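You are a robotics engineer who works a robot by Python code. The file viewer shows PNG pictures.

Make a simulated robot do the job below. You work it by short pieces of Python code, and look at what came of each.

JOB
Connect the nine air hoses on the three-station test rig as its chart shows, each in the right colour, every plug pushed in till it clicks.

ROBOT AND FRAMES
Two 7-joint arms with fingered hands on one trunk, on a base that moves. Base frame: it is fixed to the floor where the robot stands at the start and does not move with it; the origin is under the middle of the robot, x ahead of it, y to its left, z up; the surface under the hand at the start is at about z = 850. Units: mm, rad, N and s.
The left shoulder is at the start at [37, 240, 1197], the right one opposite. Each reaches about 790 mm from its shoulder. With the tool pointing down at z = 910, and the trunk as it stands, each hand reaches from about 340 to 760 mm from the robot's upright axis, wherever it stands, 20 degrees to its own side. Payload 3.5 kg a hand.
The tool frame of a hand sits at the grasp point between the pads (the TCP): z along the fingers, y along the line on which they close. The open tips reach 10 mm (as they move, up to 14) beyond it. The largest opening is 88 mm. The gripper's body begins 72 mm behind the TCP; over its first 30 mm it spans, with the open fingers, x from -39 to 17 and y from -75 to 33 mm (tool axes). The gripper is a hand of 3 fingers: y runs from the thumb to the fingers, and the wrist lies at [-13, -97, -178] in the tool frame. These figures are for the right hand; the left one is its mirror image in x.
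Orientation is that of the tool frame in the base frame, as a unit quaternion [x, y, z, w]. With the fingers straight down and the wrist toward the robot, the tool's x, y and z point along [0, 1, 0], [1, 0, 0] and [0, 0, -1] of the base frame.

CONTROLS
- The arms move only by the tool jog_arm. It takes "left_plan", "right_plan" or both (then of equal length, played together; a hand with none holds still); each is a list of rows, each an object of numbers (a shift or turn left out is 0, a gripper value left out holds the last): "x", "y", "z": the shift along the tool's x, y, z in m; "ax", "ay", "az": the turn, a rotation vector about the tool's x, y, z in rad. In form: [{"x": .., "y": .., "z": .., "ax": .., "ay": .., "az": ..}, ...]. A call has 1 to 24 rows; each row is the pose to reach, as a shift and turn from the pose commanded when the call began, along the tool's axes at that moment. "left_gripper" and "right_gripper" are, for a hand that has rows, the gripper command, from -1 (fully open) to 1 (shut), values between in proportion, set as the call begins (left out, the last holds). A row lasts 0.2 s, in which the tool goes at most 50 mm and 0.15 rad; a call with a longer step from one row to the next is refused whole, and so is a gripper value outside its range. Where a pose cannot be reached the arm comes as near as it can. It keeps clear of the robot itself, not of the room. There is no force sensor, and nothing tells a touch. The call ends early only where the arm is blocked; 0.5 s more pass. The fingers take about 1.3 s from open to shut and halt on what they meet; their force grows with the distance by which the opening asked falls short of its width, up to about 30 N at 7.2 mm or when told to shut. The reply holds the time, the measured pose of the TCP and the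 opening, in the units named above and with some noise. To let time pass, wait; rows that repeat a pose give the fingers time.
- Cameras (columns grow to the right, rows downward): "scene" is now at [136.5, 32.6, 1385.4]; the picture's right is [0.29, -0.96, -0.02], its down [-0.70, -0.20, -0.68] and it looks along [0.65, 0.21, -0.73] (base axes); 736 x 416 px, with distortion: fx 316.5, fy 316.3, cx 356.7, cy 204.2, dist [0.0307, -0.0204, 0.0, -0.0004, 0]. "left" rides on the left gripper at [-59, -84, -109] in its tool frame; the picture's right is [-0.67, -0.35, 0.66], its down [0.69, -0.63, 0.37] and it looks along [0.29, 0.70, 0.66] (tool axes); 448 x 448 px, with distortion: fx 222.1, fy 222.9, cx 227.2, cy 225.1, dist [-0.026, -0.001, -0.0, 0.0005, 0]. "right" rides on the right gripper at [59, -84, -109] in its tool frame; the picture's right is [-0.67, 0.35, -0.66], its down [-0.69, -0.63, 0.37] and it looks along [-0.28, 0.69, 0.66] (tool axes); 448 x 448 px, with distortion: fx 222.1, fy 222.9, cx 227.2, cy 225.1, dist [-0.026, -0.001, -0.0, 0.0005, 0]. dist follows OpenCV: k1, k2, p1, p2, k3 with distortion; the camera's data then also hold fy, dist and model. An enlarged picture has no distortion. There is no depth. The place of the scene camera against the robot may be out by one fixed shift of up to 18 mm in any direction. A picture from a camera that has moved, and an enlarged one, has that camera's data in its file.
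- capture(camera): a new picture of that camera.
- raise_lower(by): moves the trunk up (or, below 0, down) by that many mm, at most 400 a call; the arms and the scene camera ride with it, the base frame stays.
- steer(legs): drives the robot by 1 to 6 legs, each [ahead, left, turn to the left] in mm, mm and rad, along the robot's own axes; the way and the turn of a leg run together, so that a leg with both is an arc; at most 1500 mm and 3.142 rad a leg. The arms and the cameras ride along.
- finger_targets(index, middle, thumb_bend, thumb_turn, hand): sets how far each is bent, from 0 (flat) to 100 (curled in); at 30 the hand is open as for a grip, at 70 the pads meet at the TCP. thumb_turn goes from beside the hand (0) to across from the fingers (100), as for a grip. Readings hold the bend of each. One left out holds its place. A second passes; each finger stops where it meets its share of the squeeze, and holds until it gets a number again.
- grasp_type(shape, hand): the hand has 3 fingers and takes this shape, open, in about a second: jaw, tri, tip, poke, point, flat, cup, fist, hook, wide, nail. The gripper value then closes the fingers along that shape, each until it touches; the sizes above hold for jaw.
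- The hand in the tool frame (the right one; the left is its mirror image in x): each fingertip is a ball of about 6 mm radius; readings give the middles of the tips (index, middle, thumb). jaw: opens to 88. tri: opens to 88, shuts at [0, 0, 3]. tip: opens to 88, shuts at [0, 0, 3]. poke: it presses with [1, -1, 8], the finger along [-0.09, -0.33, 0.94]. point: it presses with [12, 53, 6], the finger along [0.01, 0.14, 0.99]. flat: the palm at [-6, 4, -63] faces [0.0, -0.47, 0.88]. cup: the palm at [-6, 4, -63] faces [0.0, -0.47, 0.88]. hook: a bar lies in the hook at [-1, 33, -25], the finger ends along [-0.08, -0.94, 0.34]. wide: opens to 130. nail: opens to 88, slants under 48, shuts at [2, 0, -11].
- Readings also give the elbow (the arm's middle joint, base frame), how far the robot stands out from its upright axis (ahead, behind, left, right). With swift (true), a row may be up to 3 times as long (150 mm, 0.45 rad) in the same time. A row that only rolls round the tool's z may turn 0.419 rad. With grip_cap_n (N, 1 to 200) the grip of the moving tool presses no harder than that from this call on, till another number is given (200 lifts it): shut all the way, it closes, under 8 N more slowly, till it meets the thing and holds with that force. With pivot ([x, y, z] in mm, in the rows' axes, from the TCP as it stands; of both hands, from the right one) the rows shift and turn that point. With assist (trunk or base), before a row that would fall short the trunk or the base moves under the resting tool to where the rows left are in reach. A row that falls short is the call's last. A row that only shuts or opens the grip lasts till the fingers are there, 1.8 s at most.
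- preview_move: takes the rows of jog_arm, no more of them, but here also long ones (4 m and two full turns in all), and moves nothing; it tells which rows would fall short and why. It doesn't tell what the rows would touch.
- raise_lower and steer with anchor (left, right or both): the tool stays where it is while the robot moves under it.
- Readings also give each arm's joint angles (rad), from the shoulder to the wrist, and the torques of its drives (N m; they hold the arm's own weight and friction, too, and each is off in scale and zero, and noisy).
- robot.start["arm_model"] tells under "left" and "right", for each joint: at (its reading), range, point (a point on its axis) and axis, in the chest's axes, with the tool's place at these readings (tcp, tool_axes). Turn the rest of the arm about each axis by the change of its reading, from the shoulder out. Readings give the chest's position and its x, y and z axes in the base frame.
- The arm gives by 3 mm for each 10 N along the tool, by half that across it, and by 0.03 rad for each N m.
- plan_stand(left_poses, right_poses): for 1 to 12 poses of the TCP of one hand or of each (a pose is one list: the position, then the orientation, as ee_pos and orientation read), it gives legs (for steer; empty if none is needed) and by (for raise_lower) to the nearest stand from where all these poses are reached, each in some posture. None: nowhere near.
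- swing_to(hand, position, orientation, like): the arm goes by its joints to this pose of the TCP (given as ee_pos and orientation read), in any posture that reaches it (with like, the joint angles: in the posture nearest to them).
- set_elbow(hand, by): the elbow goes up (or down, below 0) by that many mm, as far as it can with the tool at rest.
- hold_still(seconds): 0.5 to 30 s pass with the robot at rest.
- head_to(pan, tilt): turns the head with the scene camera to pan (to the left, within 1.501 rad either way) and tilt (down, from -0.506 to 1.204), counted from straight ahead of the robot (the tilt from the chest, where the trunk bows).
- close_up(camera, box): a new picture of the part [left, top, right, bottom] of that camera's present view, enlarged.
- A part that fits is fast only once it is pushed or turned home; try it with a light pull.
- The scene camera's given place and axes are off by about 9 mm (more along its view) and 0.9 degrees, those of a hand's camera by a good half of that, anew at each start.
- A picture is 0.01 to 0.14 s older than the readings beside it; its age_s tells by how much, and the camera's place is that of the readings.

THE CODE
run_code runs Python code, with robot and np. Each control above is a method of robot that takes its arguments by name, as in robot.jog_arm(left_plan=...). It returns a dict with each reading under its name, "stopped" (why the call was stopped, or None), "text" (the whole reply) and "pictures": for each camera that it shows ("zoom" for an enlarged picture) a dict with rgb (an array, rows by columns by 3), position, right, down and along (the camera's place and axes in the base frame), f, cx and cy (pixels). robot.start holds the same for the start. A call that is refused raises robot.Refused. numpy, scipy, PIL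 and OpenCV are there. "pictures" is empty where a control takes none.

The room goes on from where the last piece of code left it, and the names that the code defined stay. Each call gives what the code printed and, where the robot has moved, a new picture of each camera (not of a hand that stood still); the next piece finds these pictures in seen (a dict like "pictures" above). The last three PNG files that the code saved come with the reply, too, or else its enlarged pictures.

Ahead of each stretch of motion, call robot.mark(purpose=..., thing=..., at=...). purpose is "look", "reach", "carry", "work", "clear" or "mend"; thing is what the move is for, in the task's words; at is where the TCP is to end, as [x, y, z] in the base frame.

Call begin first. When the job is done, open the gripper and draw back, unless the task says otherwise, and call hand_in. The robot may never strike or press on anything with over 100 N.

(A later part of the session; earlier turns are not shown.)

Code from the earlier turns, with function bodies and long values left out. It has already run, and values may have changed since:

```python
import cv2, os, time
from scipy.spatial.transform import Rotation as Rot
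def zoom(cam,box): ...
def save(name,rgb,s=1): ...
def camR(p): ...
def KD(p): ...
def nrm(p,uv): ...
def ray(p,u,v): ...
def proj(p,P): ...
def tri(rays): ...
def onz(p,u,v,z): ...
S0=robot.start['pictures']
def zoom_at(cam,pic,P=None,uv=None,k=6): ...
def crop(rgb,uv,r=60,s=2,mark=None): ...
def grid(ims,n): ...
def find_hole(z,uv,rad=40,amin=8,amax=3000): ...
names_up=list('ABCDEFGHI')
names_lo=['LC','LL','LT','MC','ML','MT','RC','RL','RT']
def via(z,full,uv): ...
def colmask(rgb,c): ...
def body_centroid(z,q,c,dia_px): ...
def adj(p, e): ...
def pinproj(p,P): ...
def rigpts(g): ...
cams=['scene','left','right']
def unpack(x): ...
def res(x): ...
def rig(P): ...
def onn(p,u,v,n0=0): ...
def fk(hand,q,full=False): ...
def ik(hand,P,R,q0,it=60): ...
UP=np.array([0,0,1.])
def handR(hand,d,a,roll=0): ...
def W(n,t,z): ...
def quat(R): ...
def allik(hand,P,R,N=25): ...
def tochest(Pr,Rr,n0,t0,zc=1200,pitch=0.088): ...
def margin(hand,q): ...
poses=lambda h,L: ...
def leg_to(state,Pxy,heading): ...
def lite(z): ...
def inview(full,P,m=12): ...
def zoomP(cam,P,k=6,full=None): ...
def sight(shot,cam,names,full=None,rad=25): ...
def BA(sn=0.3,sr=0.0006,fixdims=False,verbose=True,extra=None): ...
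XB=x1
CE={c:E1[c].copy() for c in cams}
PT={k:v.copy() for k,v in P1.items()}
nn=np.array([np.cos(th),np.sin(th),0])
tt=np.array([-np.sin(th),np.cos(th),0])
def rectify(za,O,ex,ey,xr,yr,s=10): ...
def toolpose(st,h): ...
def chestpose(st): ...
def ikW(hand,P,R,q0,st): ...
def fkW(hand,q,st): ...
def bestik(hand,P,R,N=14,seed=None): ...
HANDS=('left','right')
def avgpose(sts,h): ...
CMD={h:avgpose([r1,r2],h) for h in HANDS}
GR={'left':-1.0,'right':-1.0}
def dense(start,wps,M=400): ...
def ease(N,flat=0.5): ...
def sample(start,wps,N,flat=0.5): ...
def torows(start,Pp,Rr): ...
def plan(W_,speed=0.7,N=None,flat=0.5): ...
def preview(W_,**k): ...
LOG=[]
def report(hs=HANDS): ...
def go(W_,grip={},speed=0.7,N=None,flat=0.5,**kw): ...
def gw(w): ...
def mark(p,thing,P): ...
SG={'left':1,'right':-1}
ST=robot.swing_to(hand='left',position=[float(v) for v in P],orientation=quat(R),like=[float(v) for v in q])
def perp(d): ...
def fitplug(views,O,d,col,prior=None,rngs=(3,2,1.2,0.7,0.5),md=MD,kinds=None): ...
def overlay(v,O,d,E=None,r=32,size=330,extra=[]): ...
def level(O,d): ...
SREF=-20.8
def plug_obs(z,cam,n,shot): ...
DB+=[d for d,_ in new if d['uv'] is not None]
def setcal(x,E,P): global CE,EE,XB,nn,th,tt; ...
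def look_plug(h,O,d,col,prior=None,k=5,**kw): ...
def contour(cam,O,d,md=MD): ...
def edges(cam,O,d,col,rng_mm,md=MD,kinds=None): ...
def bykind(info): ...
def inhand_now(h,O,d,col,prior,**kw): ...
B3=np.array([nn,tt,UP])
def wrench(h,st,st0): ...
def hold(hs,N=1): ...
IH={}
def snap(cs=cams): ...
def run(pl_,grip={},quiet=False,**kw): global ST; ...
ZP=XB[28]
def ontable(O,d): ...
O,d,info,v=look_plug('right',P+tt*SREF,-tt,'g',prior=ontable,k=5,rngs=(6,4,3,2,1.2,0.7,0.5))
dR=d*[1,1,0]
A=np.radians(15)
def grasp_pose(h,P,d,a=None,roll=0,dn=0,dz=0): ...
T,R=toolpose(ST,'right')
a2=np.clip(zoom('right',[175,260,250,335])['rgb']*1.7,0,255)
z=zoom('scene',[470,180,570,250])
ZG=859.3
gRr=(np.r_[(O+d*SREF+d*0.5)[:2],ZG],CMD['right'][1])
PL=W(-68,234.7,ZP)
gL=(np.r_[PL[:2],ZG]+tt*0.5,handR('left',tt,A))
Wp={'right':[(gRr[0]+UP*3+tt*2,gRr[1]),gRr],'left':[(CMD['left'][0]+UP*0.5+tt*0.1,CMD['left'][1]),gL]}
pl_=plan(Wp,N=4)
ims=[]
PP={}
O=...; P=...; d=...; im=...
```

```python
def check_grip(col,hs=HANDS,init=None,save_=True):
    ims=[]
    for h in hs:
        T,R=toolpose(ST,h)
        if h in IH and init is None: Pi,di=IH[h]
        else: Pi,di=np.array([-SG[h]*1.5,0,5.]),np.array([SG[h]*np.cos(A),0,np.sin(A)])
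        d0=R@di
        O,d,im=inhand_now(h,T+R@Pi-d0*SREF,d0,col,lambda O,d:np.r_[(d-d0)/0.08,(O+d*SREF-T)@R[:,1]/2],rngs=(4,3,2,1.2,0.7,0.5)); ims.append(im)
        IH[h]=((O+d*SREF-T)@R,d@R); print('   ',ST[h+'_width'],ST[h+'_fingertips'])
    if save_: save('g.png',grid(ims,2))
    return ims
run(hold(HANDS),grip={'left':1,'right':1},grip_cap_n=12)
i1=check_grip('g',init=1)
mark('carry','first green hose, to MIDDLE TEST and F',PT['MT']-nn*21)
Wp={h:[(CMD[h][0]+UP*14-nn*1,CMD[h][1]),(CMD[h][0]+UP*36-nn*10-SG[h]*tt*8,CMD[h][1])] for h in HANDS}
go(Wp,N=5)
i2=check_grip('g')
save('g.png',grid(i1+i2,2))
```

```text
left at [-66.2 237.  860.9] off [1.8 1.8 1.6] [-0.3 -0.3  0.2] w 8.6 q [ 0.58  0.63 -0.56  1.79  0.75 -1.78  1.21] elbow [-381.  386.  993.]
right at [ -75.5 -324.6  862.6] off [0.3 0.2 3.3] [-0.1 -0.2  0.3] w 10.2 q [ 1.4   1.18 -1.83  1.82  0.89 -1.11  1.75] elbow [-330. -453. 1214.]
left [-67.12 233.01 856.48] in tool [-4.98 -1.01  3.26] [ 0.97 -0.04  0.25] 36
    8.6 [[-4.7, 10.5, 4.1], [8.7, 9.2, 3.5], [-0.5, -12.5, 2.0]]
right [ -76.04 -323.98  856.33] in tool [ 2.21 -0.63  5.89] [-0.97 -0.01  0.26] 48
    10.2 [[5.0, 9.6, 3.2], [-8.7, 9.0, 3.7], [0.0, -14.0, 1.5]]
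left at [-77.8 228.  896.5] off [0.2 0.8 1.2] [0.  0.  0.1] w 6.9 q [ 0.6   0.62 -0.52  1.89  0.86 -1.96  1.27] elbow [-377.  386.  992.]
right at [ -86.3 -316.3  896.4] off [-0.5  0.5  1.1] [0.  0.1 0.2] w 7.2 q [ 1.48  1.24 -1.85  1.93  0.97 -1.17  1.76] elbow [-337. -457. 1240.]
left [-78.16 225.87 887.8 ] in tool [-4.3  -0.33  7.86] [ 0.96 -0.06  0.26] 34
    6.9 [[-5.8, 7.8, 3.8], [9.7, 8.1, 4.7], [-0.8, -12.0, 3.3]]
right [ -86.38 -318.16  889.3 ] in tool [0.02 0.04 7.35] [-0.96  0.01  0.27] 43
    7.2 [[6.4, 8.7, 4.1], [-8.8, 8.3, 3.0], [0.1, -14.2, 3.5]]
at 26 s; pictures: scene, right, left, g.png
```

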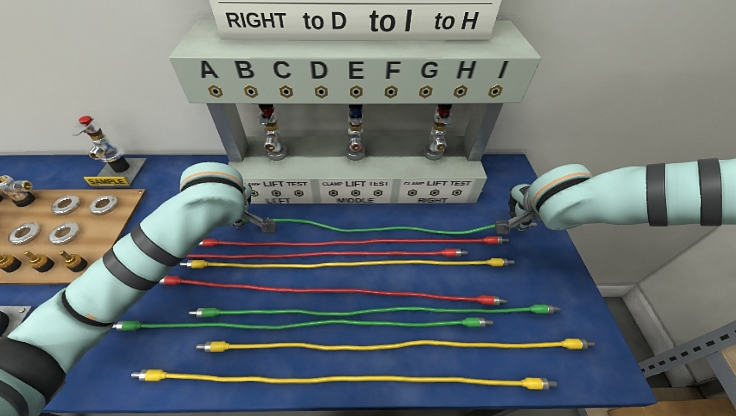

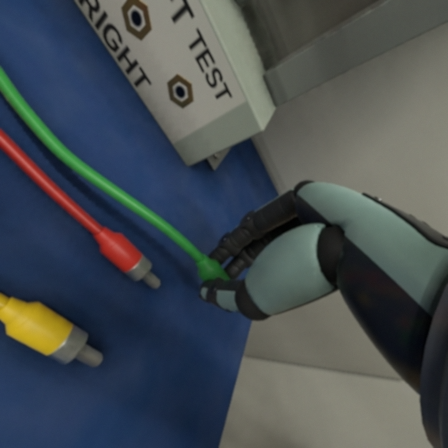

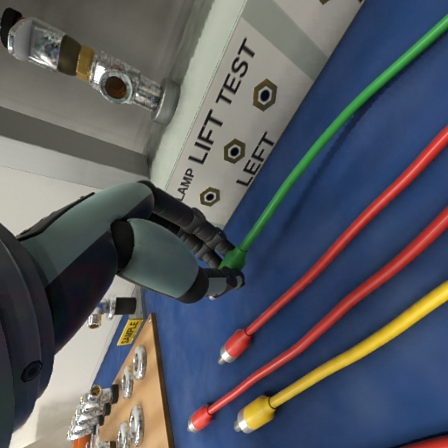

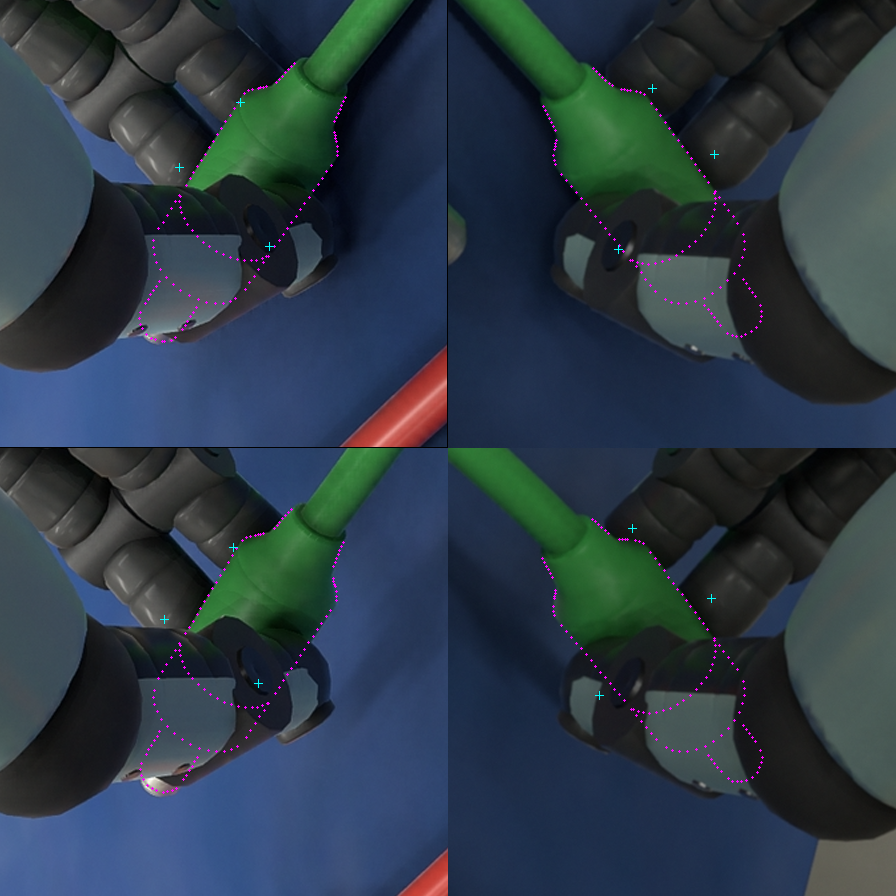

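```python
NOM={}
for h in HANDS:
    sx=1 if h=='right' else -1
    rel=[]
    for st,p in ((robot.start,S0[h]),(ST,seen[h])):
        T,R=toolpose(st,h); rel.append(R.T@camR(p))
    Rn=np.array([[-0.669,0.349*sx,-0.656*sx],[-0.686*sx,-0.630,0.365],[-0.286*sx,0.694,0.6605]]).T
    U,_,Vt=np.linalg.svd(Rn); Rn=U@Vt
    print([np.degrees(Rot.from_matrix(Rn.T@r_).as_rotvec()) for r_ in rel])
    NOM[h]=(np.array([59*sx,-83.8,-108.9]),Rn)
def cam_in_tool(h,z):
    q=dict(z); q['position']=NOM[h][0]; q['right'],q['down'],q['along']=NOM[h][1].T; return adj(q,CE[h])
def to_frame(p,T,R):
    q=dict(p); q['position']=T+R@p['position']; q['right'],q['down'],q['along']=(R@camR(p)).T; return q
def tool_from_cam(h,p):
    R=camR(p)@NOM[h][1].T; U,_,Vt=np.linalg.svd(R); R=U@Vt; return p['position']-R@NOM[h][0],R
poseL=(W(-95,70,1020),handR('left',nn,A)); poseR=(W(-95,-130,965),handR('right',nn,A))
for h,me,ot in (('left',poseL,poseR),('right',poseR,poseL)):
    c=to_frame(cam_in_tool(h,seen[h]),*me); print(h,'sees other plug at',proj(c,ot[0]+nn*25-UP*8),np.linalg.norm(c['position']-ot[0]))
Wp={'left':[(W(-105,190,945),handR('left',tt*np.cos(.35)+nn*np.sin(.35),A)),poseL],'right':[(W(-110,-270,930),handR('right',-tt*np.cos(.35)+nn*np.sin(.35),A)),poseR]}
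pv=preview(Wp)
```

```text
[array([0.1 , 0.03, 0.01]), array([ 0.09, -0.02, -0.03])]
[array([-0.05,  0.01,  0.1 ]), array([ 0.11,  0.11, -0.06])]
left sees other plug at [205.52 180.14] 339.4265000746672
right sees other plug at [320.8  154.25] 294.0608460674509
20 rows: every row is in reach
left fingertips at the last pose, as now bent (base frame): [[513.0, 269.0, 1015.0], [525.0, 276.0, 1018.0], [508.0, 291.0, 1017.0]]
right fingertips at the last pose, as now bent (base frame): [[592.0, 103.0, 961.0], [604.0, 109.0, 965.0], [606.0, 86.0, 963.0]]
at 26 s; pictures: scene
```

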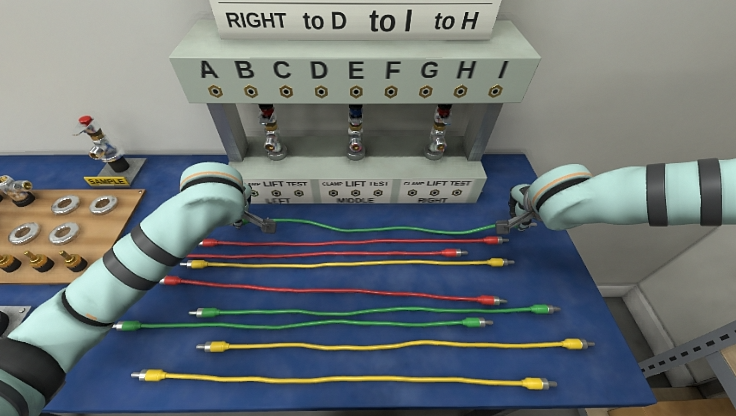

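```python
poseL=(W(-95,60,995),handR('left',nn,A)); poseR=(W(-95,-120,955),handR('right',nn,A))
Wp={'left':[(W(-105,190,935),handR('left',tt*np.cos(.35)+nn*np.sin(.35),A)),poseL],'right':[(W(-110,-270,925),handR('right',-tt*np.cos(.35)+nn*np.sin(.35),A)),poseR]}
go(Wp)
for h in HANDS: print(ST[h+'_fingertips'])
ims=[]
for c in cams:
    for h in HANDS:
        T,R=tool_from_cam(h,seen[h]); P=T+R@(IH[h][0]+IH[h][1]*12)
        z=zoomP(c,P,k=4 if c==h else 6); v=adj(z,CE[c]); ims.append(overlay(v,T+R@(IH[h][0]-IH[h][1]*SREF),R@IH[h][1],size=420,r=36))
save('g.png',grid(ims[0::2]+ims[1::2],3))
```

```text
left at [-94.3  61.7 994.2] off [ 0.7  1.7 -0.8] [-0.1  0.2 -0.2] w 7.7 q [ 0.93  0.61 -0.55  1.77  1.73 -1.64 -0.18] elbow [-300.  359. 1053.]
right at [ -97.2 -119.7  955.6] off [-2.2  0.3  0.6] [0.1 0.  0. ] w 0.0 q [ 2.14  0.78 -2.55  1.78  0.67  0.39  0.55] elbow [-279. -314. 1362.]
[[-5.3, 9.3, 2.4], [10.2, 7.5, 2.6], [-0.8, -12.0, 3.3]]
[[0.9, 2.5, 2.9], [-8.2, 0.4, 1.8], [-0.7, -3.6, 2.1]]
at 31 s; pictures: scene, right, left, g.png
```

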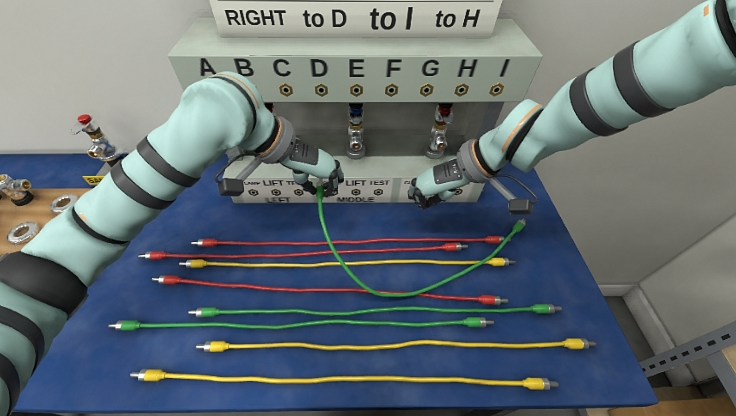

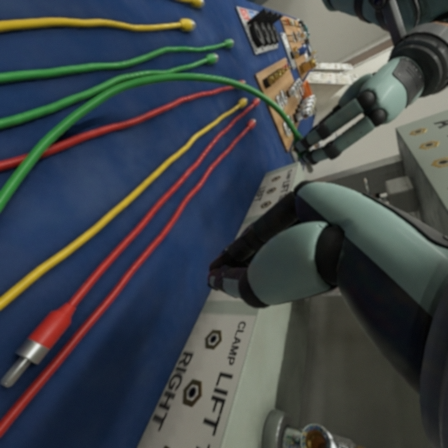

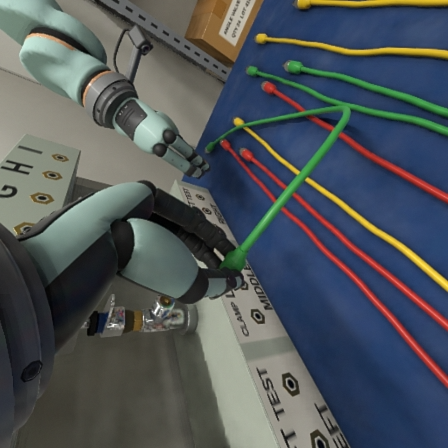

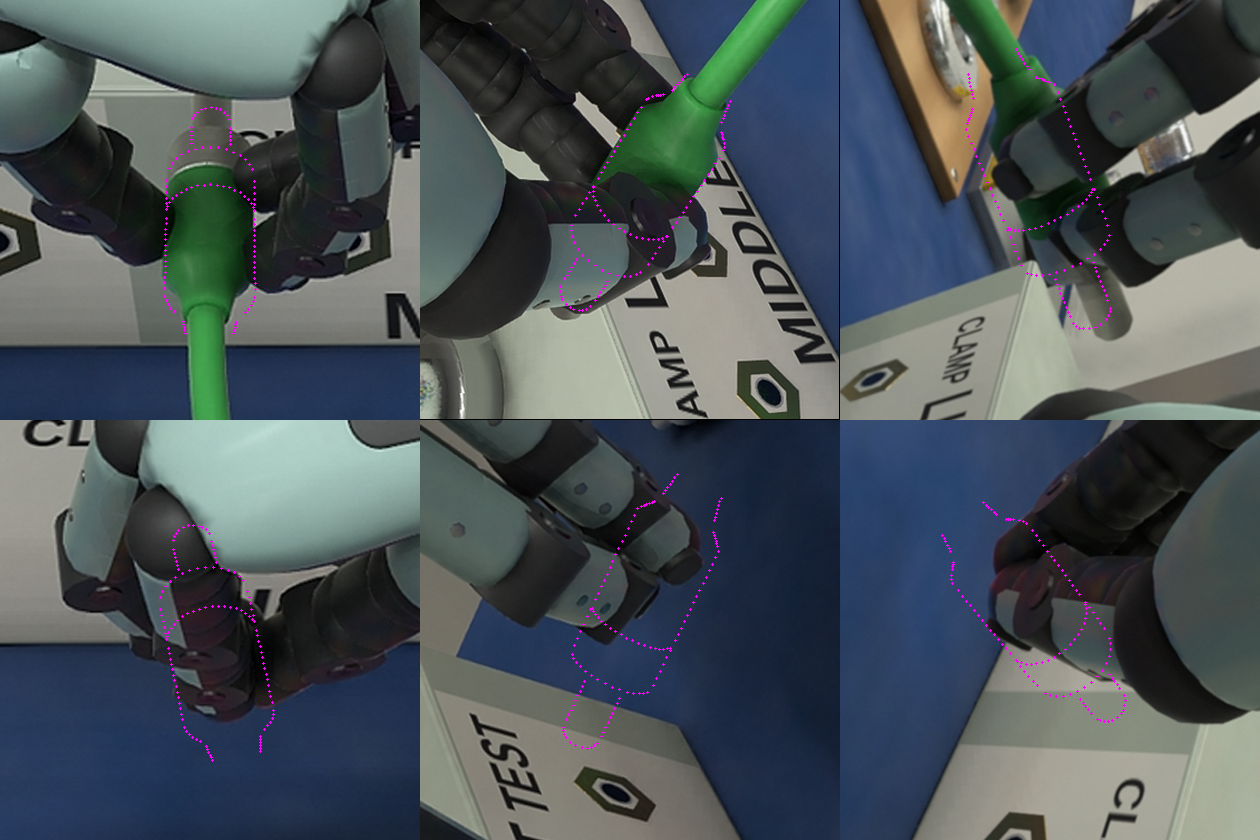

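```python
h='left'; T,R=tool_from_cam(h,seen[h]); O0=T+R@(IH[h][0]-IH[h][1]*SREF); d0=R@IH[h][1]
vs=[adj(zoomP(c,O0-d0*8,k=4 if c==h else 6),CE[c]) for c in cams]
for v,c in zip(vs,cams):
    O,d,info=fitplug([v],O0,d0,'g',rngs=(5,4,3,2,1.2,0.7,0.5),prior=lambda O,d:np.r_[(d-d0)/0.1,(O-O0)/5]); print(c,(O+d*SREF-T)@R,d@R,info['inl'])
O,d,info=fitplug(vs,O0+nn*1.5+UP*2.5,d0,'g',rngs=(4,3,2,1.2,0.7)); print('all',(O+d*SREF-T)@R,d@R,info['inl'],info['n'])
tips=T+np.array(ST[h+'_fingertips'])@R.T
save('g.png',np.clip(grid([overlay(v,O,d,size=500,r=30,extra=tips) for v in vs],3)*1.4,0,255))
z=zoomP('scene',T+UP*20,k=3); z2=zoomP('right',T+UP*20,k=3); save('h.png',np.clip(grid([z['rgb'],z2['rgb']],2)*1.3,0,255))
```

```text
scene [-0.33 -0.82  8.54] [ 0.97 -0.04  0.26] 54
left [-3.27 -1.83  6.11] [ 0.97 -0.06  0.24] 58
right [-0.34 -2.6   6.56] [ 0.97 -0.02  0.25] 62
all [-1.28 -0.47  6.  ] [ 0.97 -0.03  0.25] 99 182
at 31 s; pictures: g.png, h.png
```

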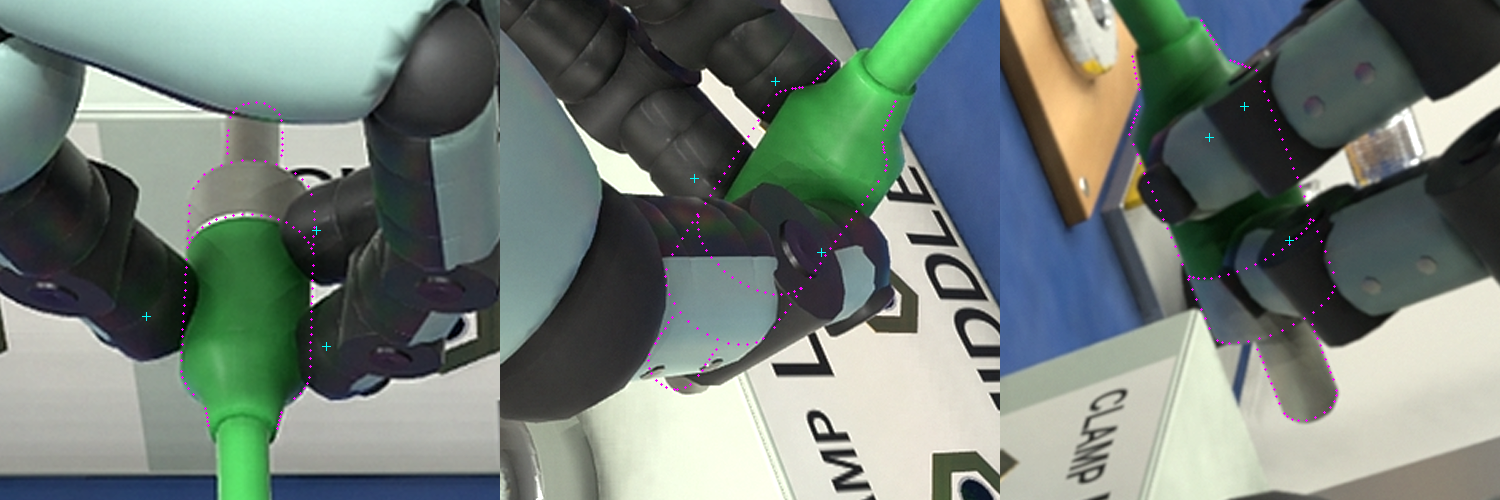

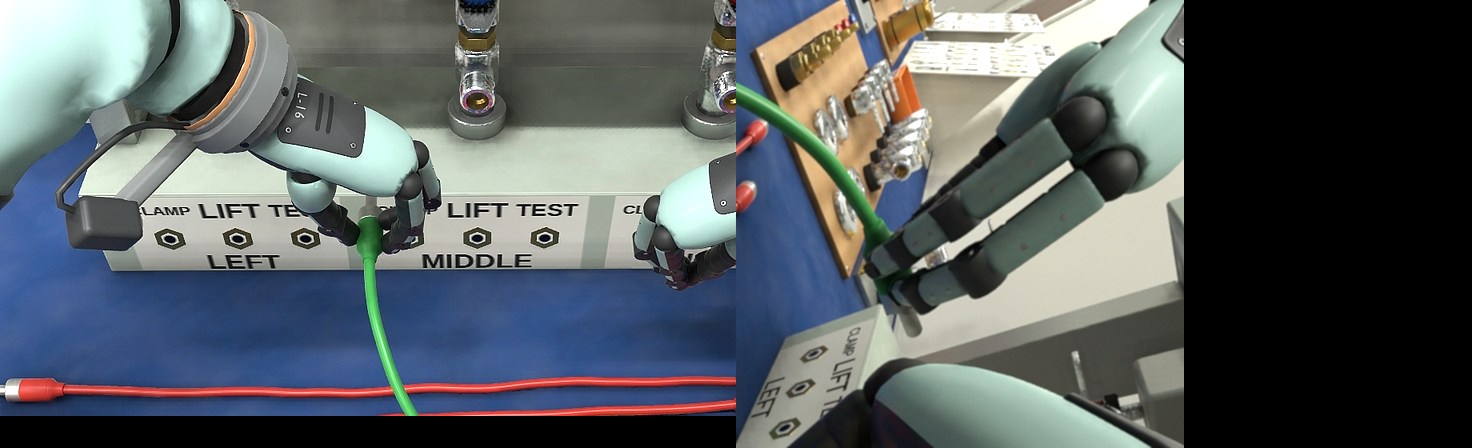

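```python
new=[]
for c in cams: new+=sight(4,c,names_up+names_lo)
save('h.png',grid([i for _,i in new],13))
sc_=adj(seen['scene'],CE['scene'])
P=onz(sc_,517,228,ZP); d0=onz(sc_,522,222,ZP)-onz(sc_,510,237,ZP); d0/=np.linalg.norm(d0)
O,d,info,v=look_plug('scene',P-d0*SREF,d0,'g',prior=ontable,k=6,rngs=(6,4,3,2,1.2,0.7,0.5))
print(rig(O+d*SREF),B3@d,info['inl']); save('g.png',overlay(v,O,d,r=50,size=450))
PF,dF=O+d*SREF,d*[1,1,0]
Ph=PF+UP*75-nn*10; Rh=handR('right',dF,A)
q,ok=ikW('right',Ph,Rh,np.array([0.8,0.8,-0.7,1.8,1.3,-1.5,0.3]),ST); print(q,ok)
qa=np.array(ST['right_joint angles'])
for u in np.linspace(0,1,9):
    T,_,pts=fkW('right',qa+(q-qa)*u,ST); print('  ',rig(T).round(0),'wrist',rig(pts[5]).round(0),'elbow',rig(pts[3]).round(0))
```

```text
[ -75.55 -331.95  856.12] [ 0.7  -0.71 -0.01] 55
[ 0.49  1.17 -0.4   1.84  1.46 -1.14  0.01] True
   [ -96. -121.  956.] wrist [-130. -218. 1132.] elbow [-278. -314. 1358.]
   [-100.  -72.  935.] wrist [-140. -187. 1098.] elbow [-264. -337. 1309.]
   [-97. -44. 929.] wrist [-148. -168. 1081.] elbow [-262. -362. 1260.]
   [-85. -40. 932.] wrist [-151. -166. 1076.] elbow [-271. -387. 1214.]
   [-70. -61. 935.] wrist [-150. -181. 1077.] elbow [-291. -413. 1174.]
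   [ -56. -107.  936.] wrist [-148. -214. 1082.] elbow [-318. -438. 1140.]
   [ -52. -171.  934.] wrist [-150. -260. 1087.] elbow [-353. -462. 1114.]
   [ -61. -249.  931.] wrist [-159. -316. 1095.] elbow [-393. -483. 1097.]
   [ -86. -332.  931.] wrist [-178. -376. 1106.] elbow [-436. -501. 1090.]
at 31 s; pictures: h.png, g.png
```

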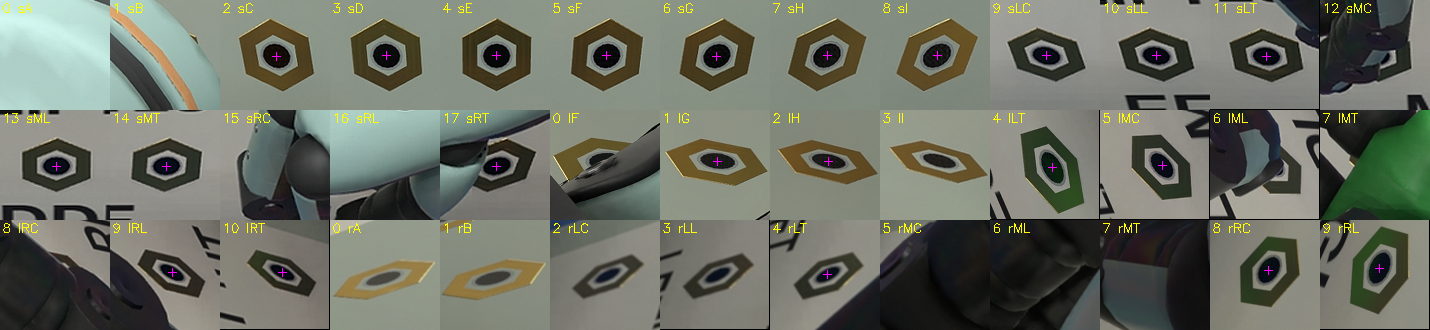

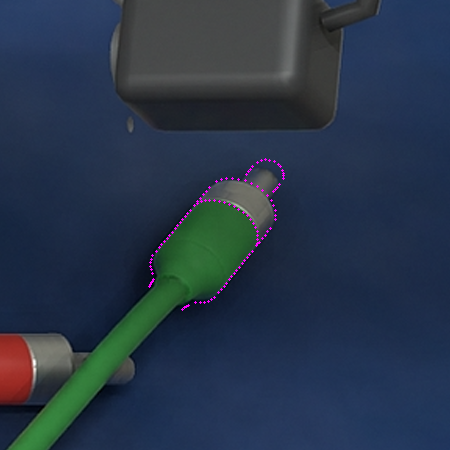

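```python
DB+=[d_ for d_,_ in new if d_['uv'] is not None and (d_['cam'],d_['name'])!=('scene','RT')]
setcal(*BA(sn=0.5,sr=0.001,fixdims=True)); B3=np.array([nn,tt,UP]); ZP=XB[28]
mark('mend','fallen right plug of the first green hose',PF)
ST=robot.grasp_type(shape='nail',hand='right'); print(ST['right_fingertips'],ST['right_width'],ST['right_bend'])
Wp={'right':[(PF+UP*45-dF*6,handR('right',dF,A))]}
go(Wp,grip={'right':gw(28)})
print(ST['right_fingertips'],ST['right_width'],ST['right_bend'],ST['left_width'])
```

```text
rms 0.4259179782924536 cost 42.61757538780155
scene [-6.1   4.16 -8.95] [-0.89  0.4  -0.06] +- [0.54 0.8  0.92] [0.04 0.06 0.06]
left [ 5.91  1.66 -9.2 ] [-0.06 -0.24  0.18] +- [0.9  0.44 0.72] [0.07 0.04 0.05]
right [ 1.09 -0.87  3.11] [0.68 0.1  0.6 ] +- [0.86 0.46 0.79] [0.06 0.05 0.06]
[ 628.    258.21 1120.87    0.45   55.      0.      0.    884.9   170.     48.    856.07] 25.76581785820755 +- [0.33 0.42 1.09 0.   0.01 0.02 0.02 1.1  0.02 0.02 1.14]
('left', 0) [-0.07 -0.15 -0.89] [ 0.02 -0.01  0.04]
('left', 1) [-0.33 -0.21  0.46] [-0.04  0.03 -0.02]
('left', 2) [ 0.27  0.84 -0.64] [-0.02  0.02  0.02]
('left', 3) [ 0.47 -0.37  0.47] [0.01 0.01 0.02]
('left', 4) [-0.21  0.09  0.24] [ 0.03 -0.07 -0.05]
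('right', 0) [-0.34  0.13 -0.22] [ 0.01 -0.05 -0.01]
('right', 1) [-0.17  0.21  0.12] [-0.    0.03  0.06]
('right', 3) [ 0.35 -0.33  0.54] [-0.    0.02 -0.  ]
('right', 4) [ 0.19 -0.04 -0.33] [ 0.01 -0.   -0.02]
('scene', 0) [ 0.66  0.43 -0.63] [-0.01  0.02 -0.  ]
('scene', 1) [-0.22 -0.14  0.22] [-0.   -0.01  0.  ]
('scene', 3) [-0.12 -0.12  0.15] [ 0.   -0.01  0.  ]
('scene', 4) [-0.24 -0.13  0.16] [ 0.   -0.   -0.01]
[[1.6, 48.7, 2.0], [-8.0, -3.9, -38.1], [0.1, -46.2, 2.4]] 81.6 [32.0, 92.0, 34.0, 99.0]
right at [ -79.5 -329.9  902.4] off [-0.1 -0.8  1.3] [-0.1  0.2 -0.2] w 27.8 q [ 1.72  1.32 -2.26  1.79  0.81 -0.15  0.73] elbow [-354. -466. 1286.]
[[0.9, 20.0, -10.9], [-7.0, -2.9, -38.4], [0.8, -19.5, -12.8]] 27.8 [68.0, 93.0, 50.0, 100.0] 7.7
at 35 s; pictures: scene, right
```

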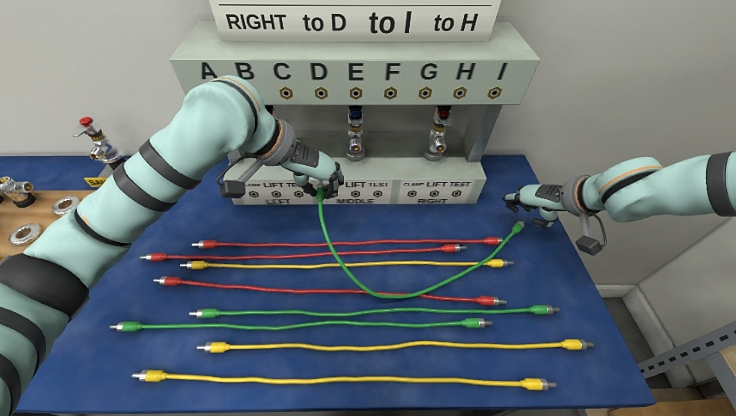

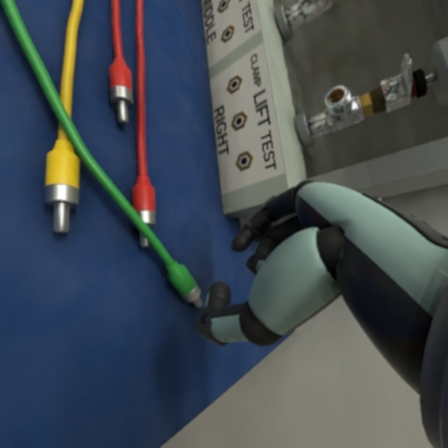

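```python
ST=robot.set_elbow(hand='right',by=-210); LOG.append({k:v for k,v in ST.items() if k!='pictures'}); print(ST['stopped']); snap(); report()
O,d,info,v=look_plug('right',PF-dF*SREF,dF,'g',prior=lambda O,d:np.array([d[2]/0.15,(O[2]-ZP)/2]),k=5,rngs=(6,4,3,2,1.2,0.7,0.5))
print(rig(O+d*SREF),B3@d,info['inl'])
T,R=tool_from_cam('right',seen['right']); tips=T+np.array(ST['right_fingertips'])@R.T
ims=[overlay(v,O,d,r=34,size=448)]
for c,k in (('right',3),('left',6),('scene',6)):
    z=zoomP(c,T-R[:,2]*15,k=k); za=adj(z,CE[c]); im=np.clip(z['rgb']*1.5,0,255).astype(np.uint8)
    for tp in tips:
        u=pinproj(za,tp); rr=6*za['f']/((tp-za['position'])@za['along']); cv2.circle(im,(int(u[0]),int(u[1])),int(rr),(255,0,255),1)
    ims.append(im)
save('g.png',grid(ims,2))
```

```text
None
left at [-94.2  58.7 995. ] off [0.4 0.1 0. ] [-0.1  0.1 -0.2] w 8.6 q [ 0.92  0.6  -0.54  1.77  1.72 -1.65 -0.18] elbow [-305.  352. 1055.]
right at [ -80.2 -329.7  901.4] off [-0.8 -0.6  0.3] [ 0.1 -0.   0. ] w 27.8 q [ 0.49  1.12 -0.46  1.78  1.4  -1.08 -0.03] elbow [-435. -495. 1078.]
[ -76.97 -330.46  859.35] [ 0.69 -0.71 -0.14] 93
at 37 s; pictures: scene, g.png
```

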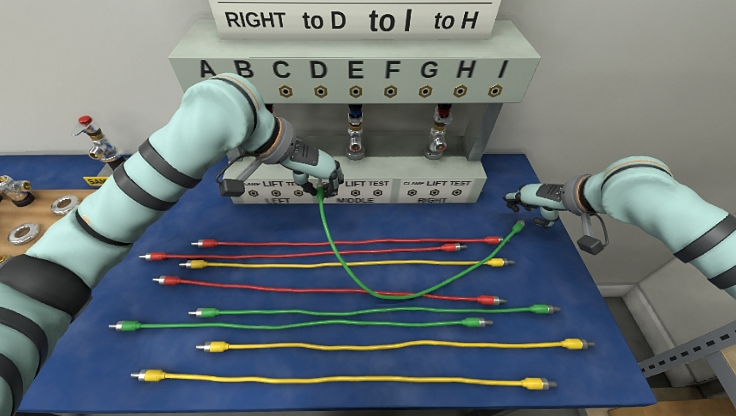

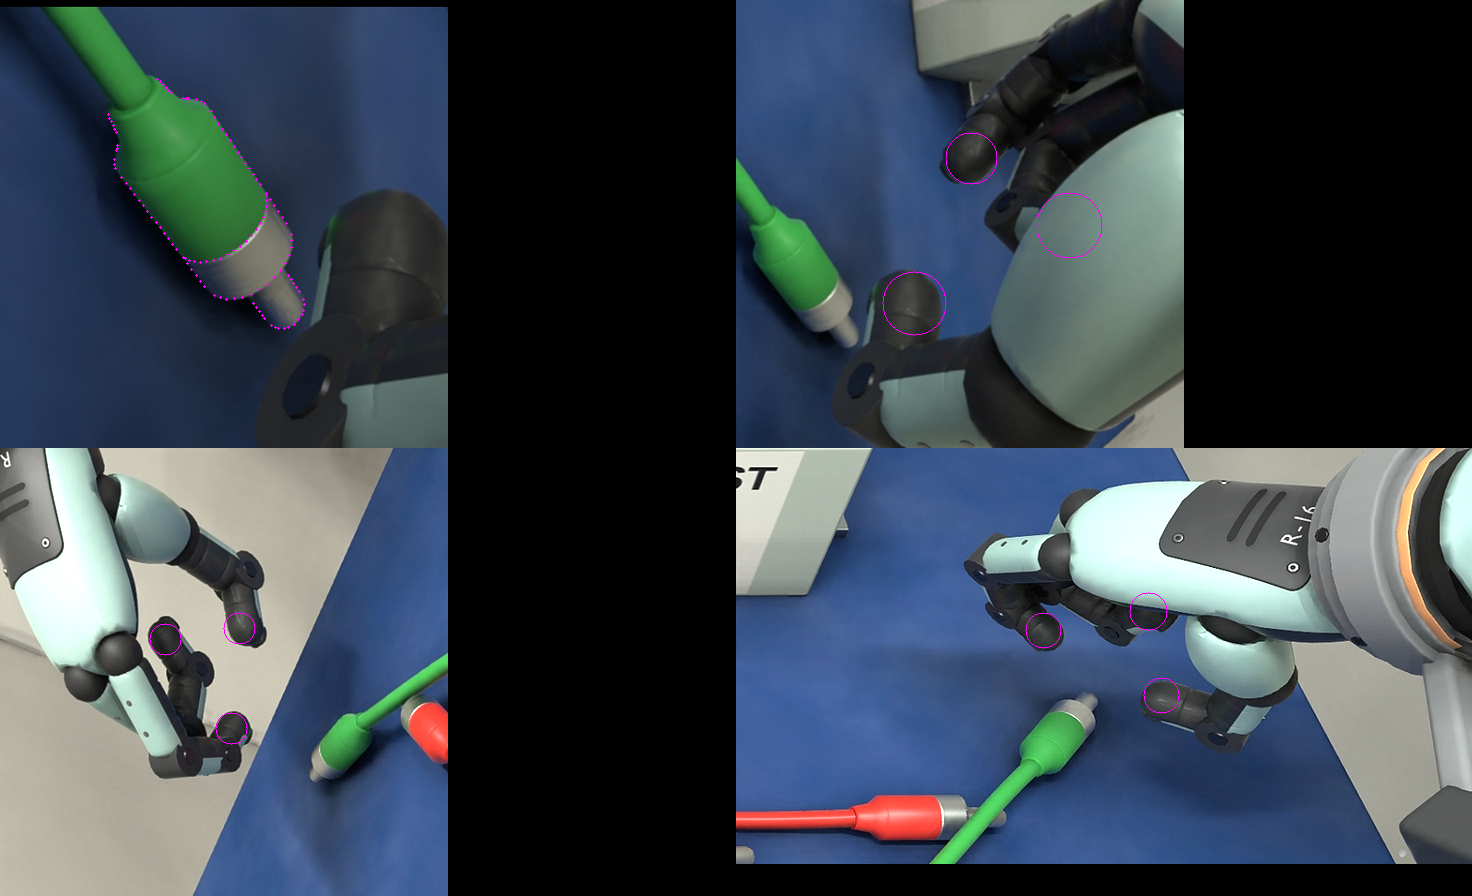

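```python
PF=O+d*SREF; dF=d*[1,1,0]; dF/=np.linalg.norm(dF); dF3=d.copy()
Rg=handR('right',dF,A); pin_=PF+dF3*1.5-UP*1.3
g=(pin_-Rg@np.array([0.8,0,-11.7]),Rg)
go({'right':[(g[0]+UP*25,Rg),g]},N=6)
print(*wrench('right',ST,LOG[-2]),ST['right_fingertips'])
def multi(h,O,d,col,cs=cams,rngs=(4,3,2,1.2,0.7),prior=None,size=420,tips=True,r=32):
    vs=[adj(zoomP(c,O-d*8,k=4 if c==h else 6),CE[c]) for c in cs]
    O,d,info=fitplug(vs,O,d,col,rngs=rngs,prior=prior)
    T,R=tool_from_cam(h,seen[h]); tp=T+np.array(ST[h+'_fingertips'])@R.T
    print(h,'plug at',rig(O+d*SREF),'dir',B3@d,'in tool',(O+d*SREF-T)@R,d@R,info['inl'],info['n'])
    return O,d,[np.clip(overlay(v,O,d,size=size,r=r,extra=tp if tips else [])*1.3,0,255) for v in vs]
O,d,ims=multi('right',O,d,'g'); save('g.png',grid(ims,3))
```

```text
right at [ -74.3 -334.5  847.9] off [-1.  -0.2  1.2] [ 0.2  0.2 -0. ] w 27.8 q [ 0.45  1.03 -0.5   1.66  1.32 -0.97 -0.14] elbow [-437. -479. 1054.]
[ 0.75 -0.08  1.53] [-0.06  0.22 -0.02] [[0.9, 20.0, -10.9], [-7.0, -2.9, -38.4], [0.8, -19.5, -12.8]]
right plug at [ -76.97 -330.93  859.02] dir [ 0.7  -0.7  -0.17] in tool [  1.71   0.87 -13.68] [-0.91  0.01  0.41] 119 166
at 39 s; pictures: scene, right, g.png
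```

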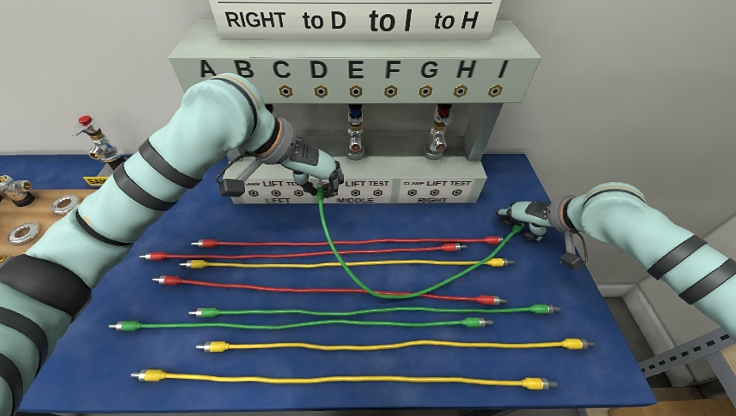

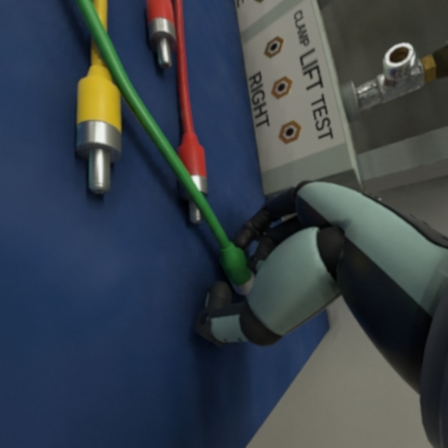

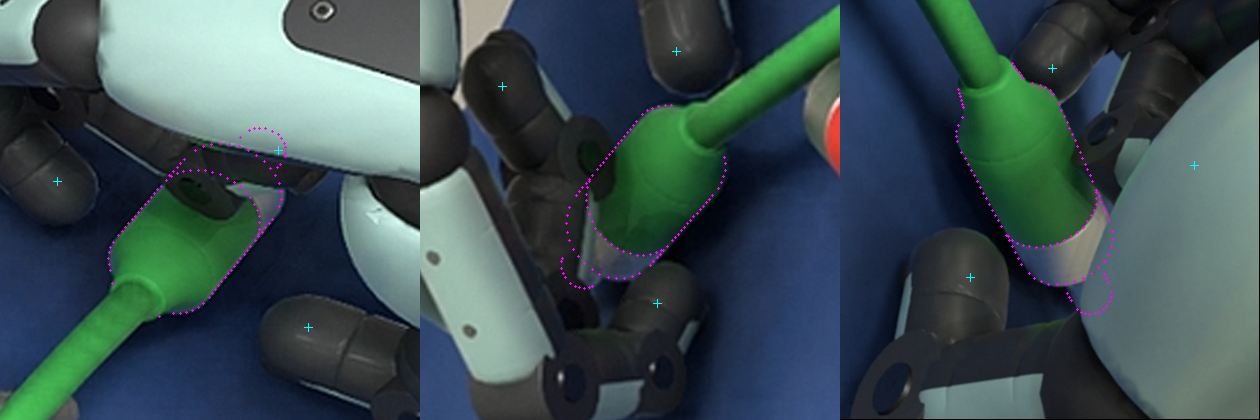

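```python
run(hold(['right']),grip={'right':1},grip_cap_n=10); print(ST['right_fingertips'])
O,d,i1=multi('right',O,d,'g')
T,R=tool_from_cam('right',seen['right']); IH['right']=((O+d*SREF-T)@R,d@R)
mark('carry','first green hose, to MIDDLE TEST and F',PT['MT']-nn*21)
go({'right':[(CMD['right'][0]+UP*40,CMD['right'][1])]},N=5); print(ST['right_fingertips'])
def guess(h):
    T,R=tool_from_cam(h,seen[h]); return T+R@(IH[h][0]-IH[h][1]*SREF),R@IH[h][1]
O,d,i2=multi('right',*guess('right'),'g'); save('g.png',grid(i1+i2,3))
```

```text
right at [ -74.3 -334.6  847.9] off [-1.1 -0.3  1.2] [ 0.2  0.2 -0. ] w 9.2 q [ 0.45  1.03 -0.5   1.66  1.32 -0.97 -0.14] elbow [-437. -479. 1054.]
[[2.8, 8.3, -10.6], [-6.7, -3.8, -43.6], [3.0, -12.2, -13.1]]
right plug at [ -78.95 -332.27  860.49] dir [ 0.68 -0.72 -0.11] in tool [  1.83  -1.35 -15.14] [-0.93 -0.02  0.36] 91 154
right at [ -74.4 -334.3  887.8] off [-1.1 -0.1  1.1] [ 0.2  0.1 -0.1] w 8.8 q [ 0.49  1.1  -0.48  1.73  1.38 -1.04 -0.07] elbow [-433. -489. 1075.]
[[2.8, 8.3, -10.6], [-7.2, -2.7, -48.9], [2.6, -12.5, -12.0]]
right plug at [ -79.08 -331.4   900.49] dir [ 0.71 -0.7  -0.05] in tool [  1.34  -1.12 -15.18] [-0.95  0.01  0.3 ] 98 191
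at 43 s; pictures: scene, right, left, g.png
```

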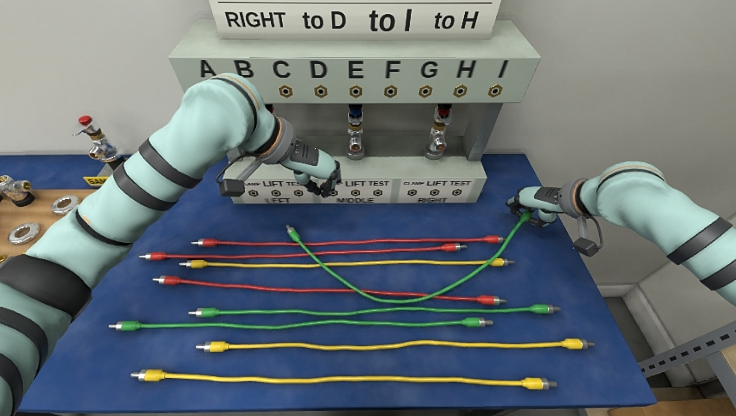

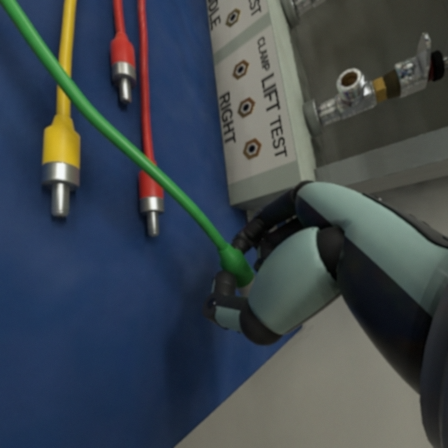

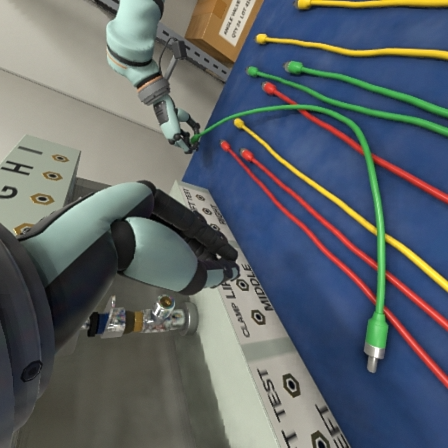

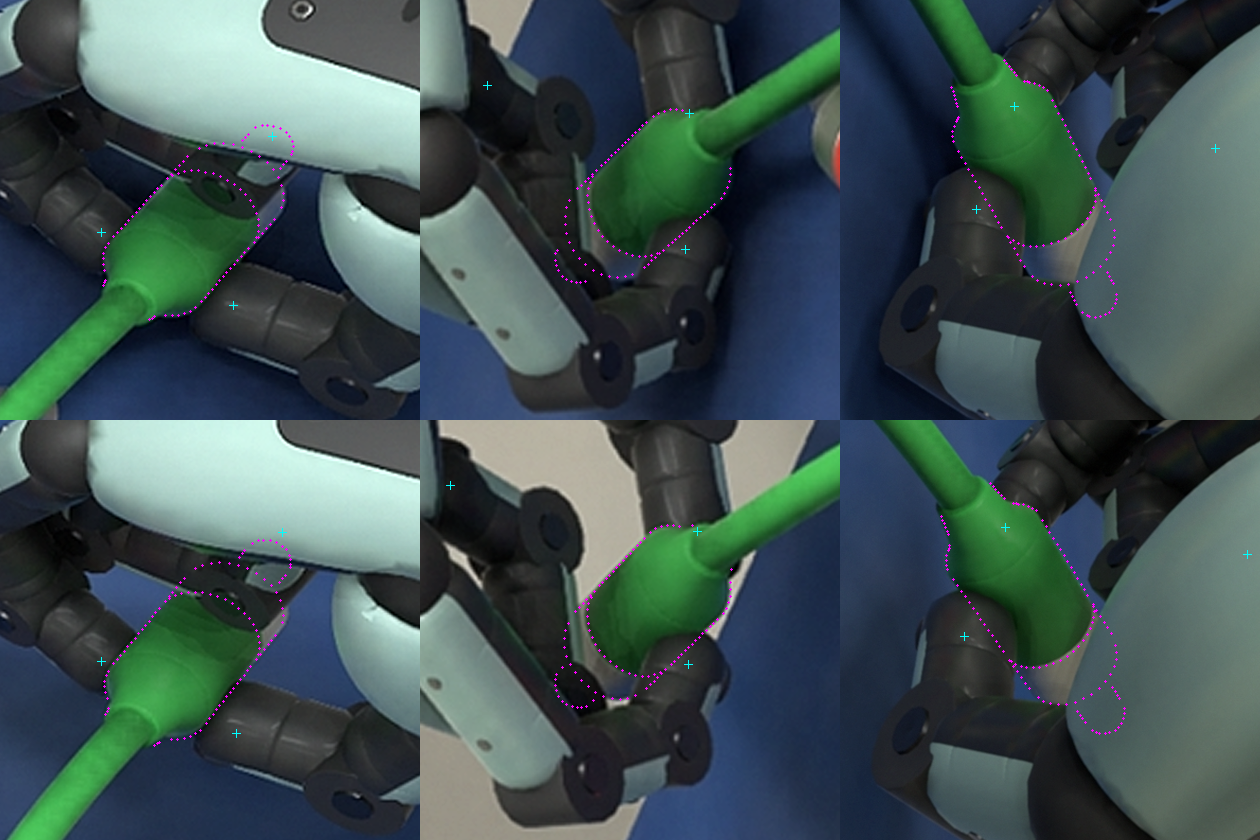

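```python
T,R=tool_from_cam('right',seen['right']); IH['right']=((O+d*SREF-T)@R,d@R)
ims=[]
for c,n in (('scene','E'),('scene','MT'),('scene','RT'),('left','LT'),('left','MC'),('right','RT'),('right','RC'),('left','G')):
    za=adj(zoomP(c,PT[n],k=6),CE[c]); im=rectify(za,PT[n],-tt,-UP,(-18,18),(-18,18),10)
    im=np.clip(im*1.3,0,255).astype(np.uint8)
    for r_ in (4,5): cv2.circle(im,(180,180),r_*10,(255,0,255),1)
    for k in (-12,-10,-6,6,10,12): cv2.line(im,(180+k*10,0),(180+k*10,20),(255,255,0),1)
    v=za['position']-PT[n]; v=B3@v; cv2.putText(im,'%s %s %.2f %.2f'%(c,n,v[1]/v[0],v[2]/v[0]),(2,350),0,0.5,(255,0,0)); ims.append(im)
save('g.png',grid(ims,4))
```

```text
at 43 s; pictures: g.png
```

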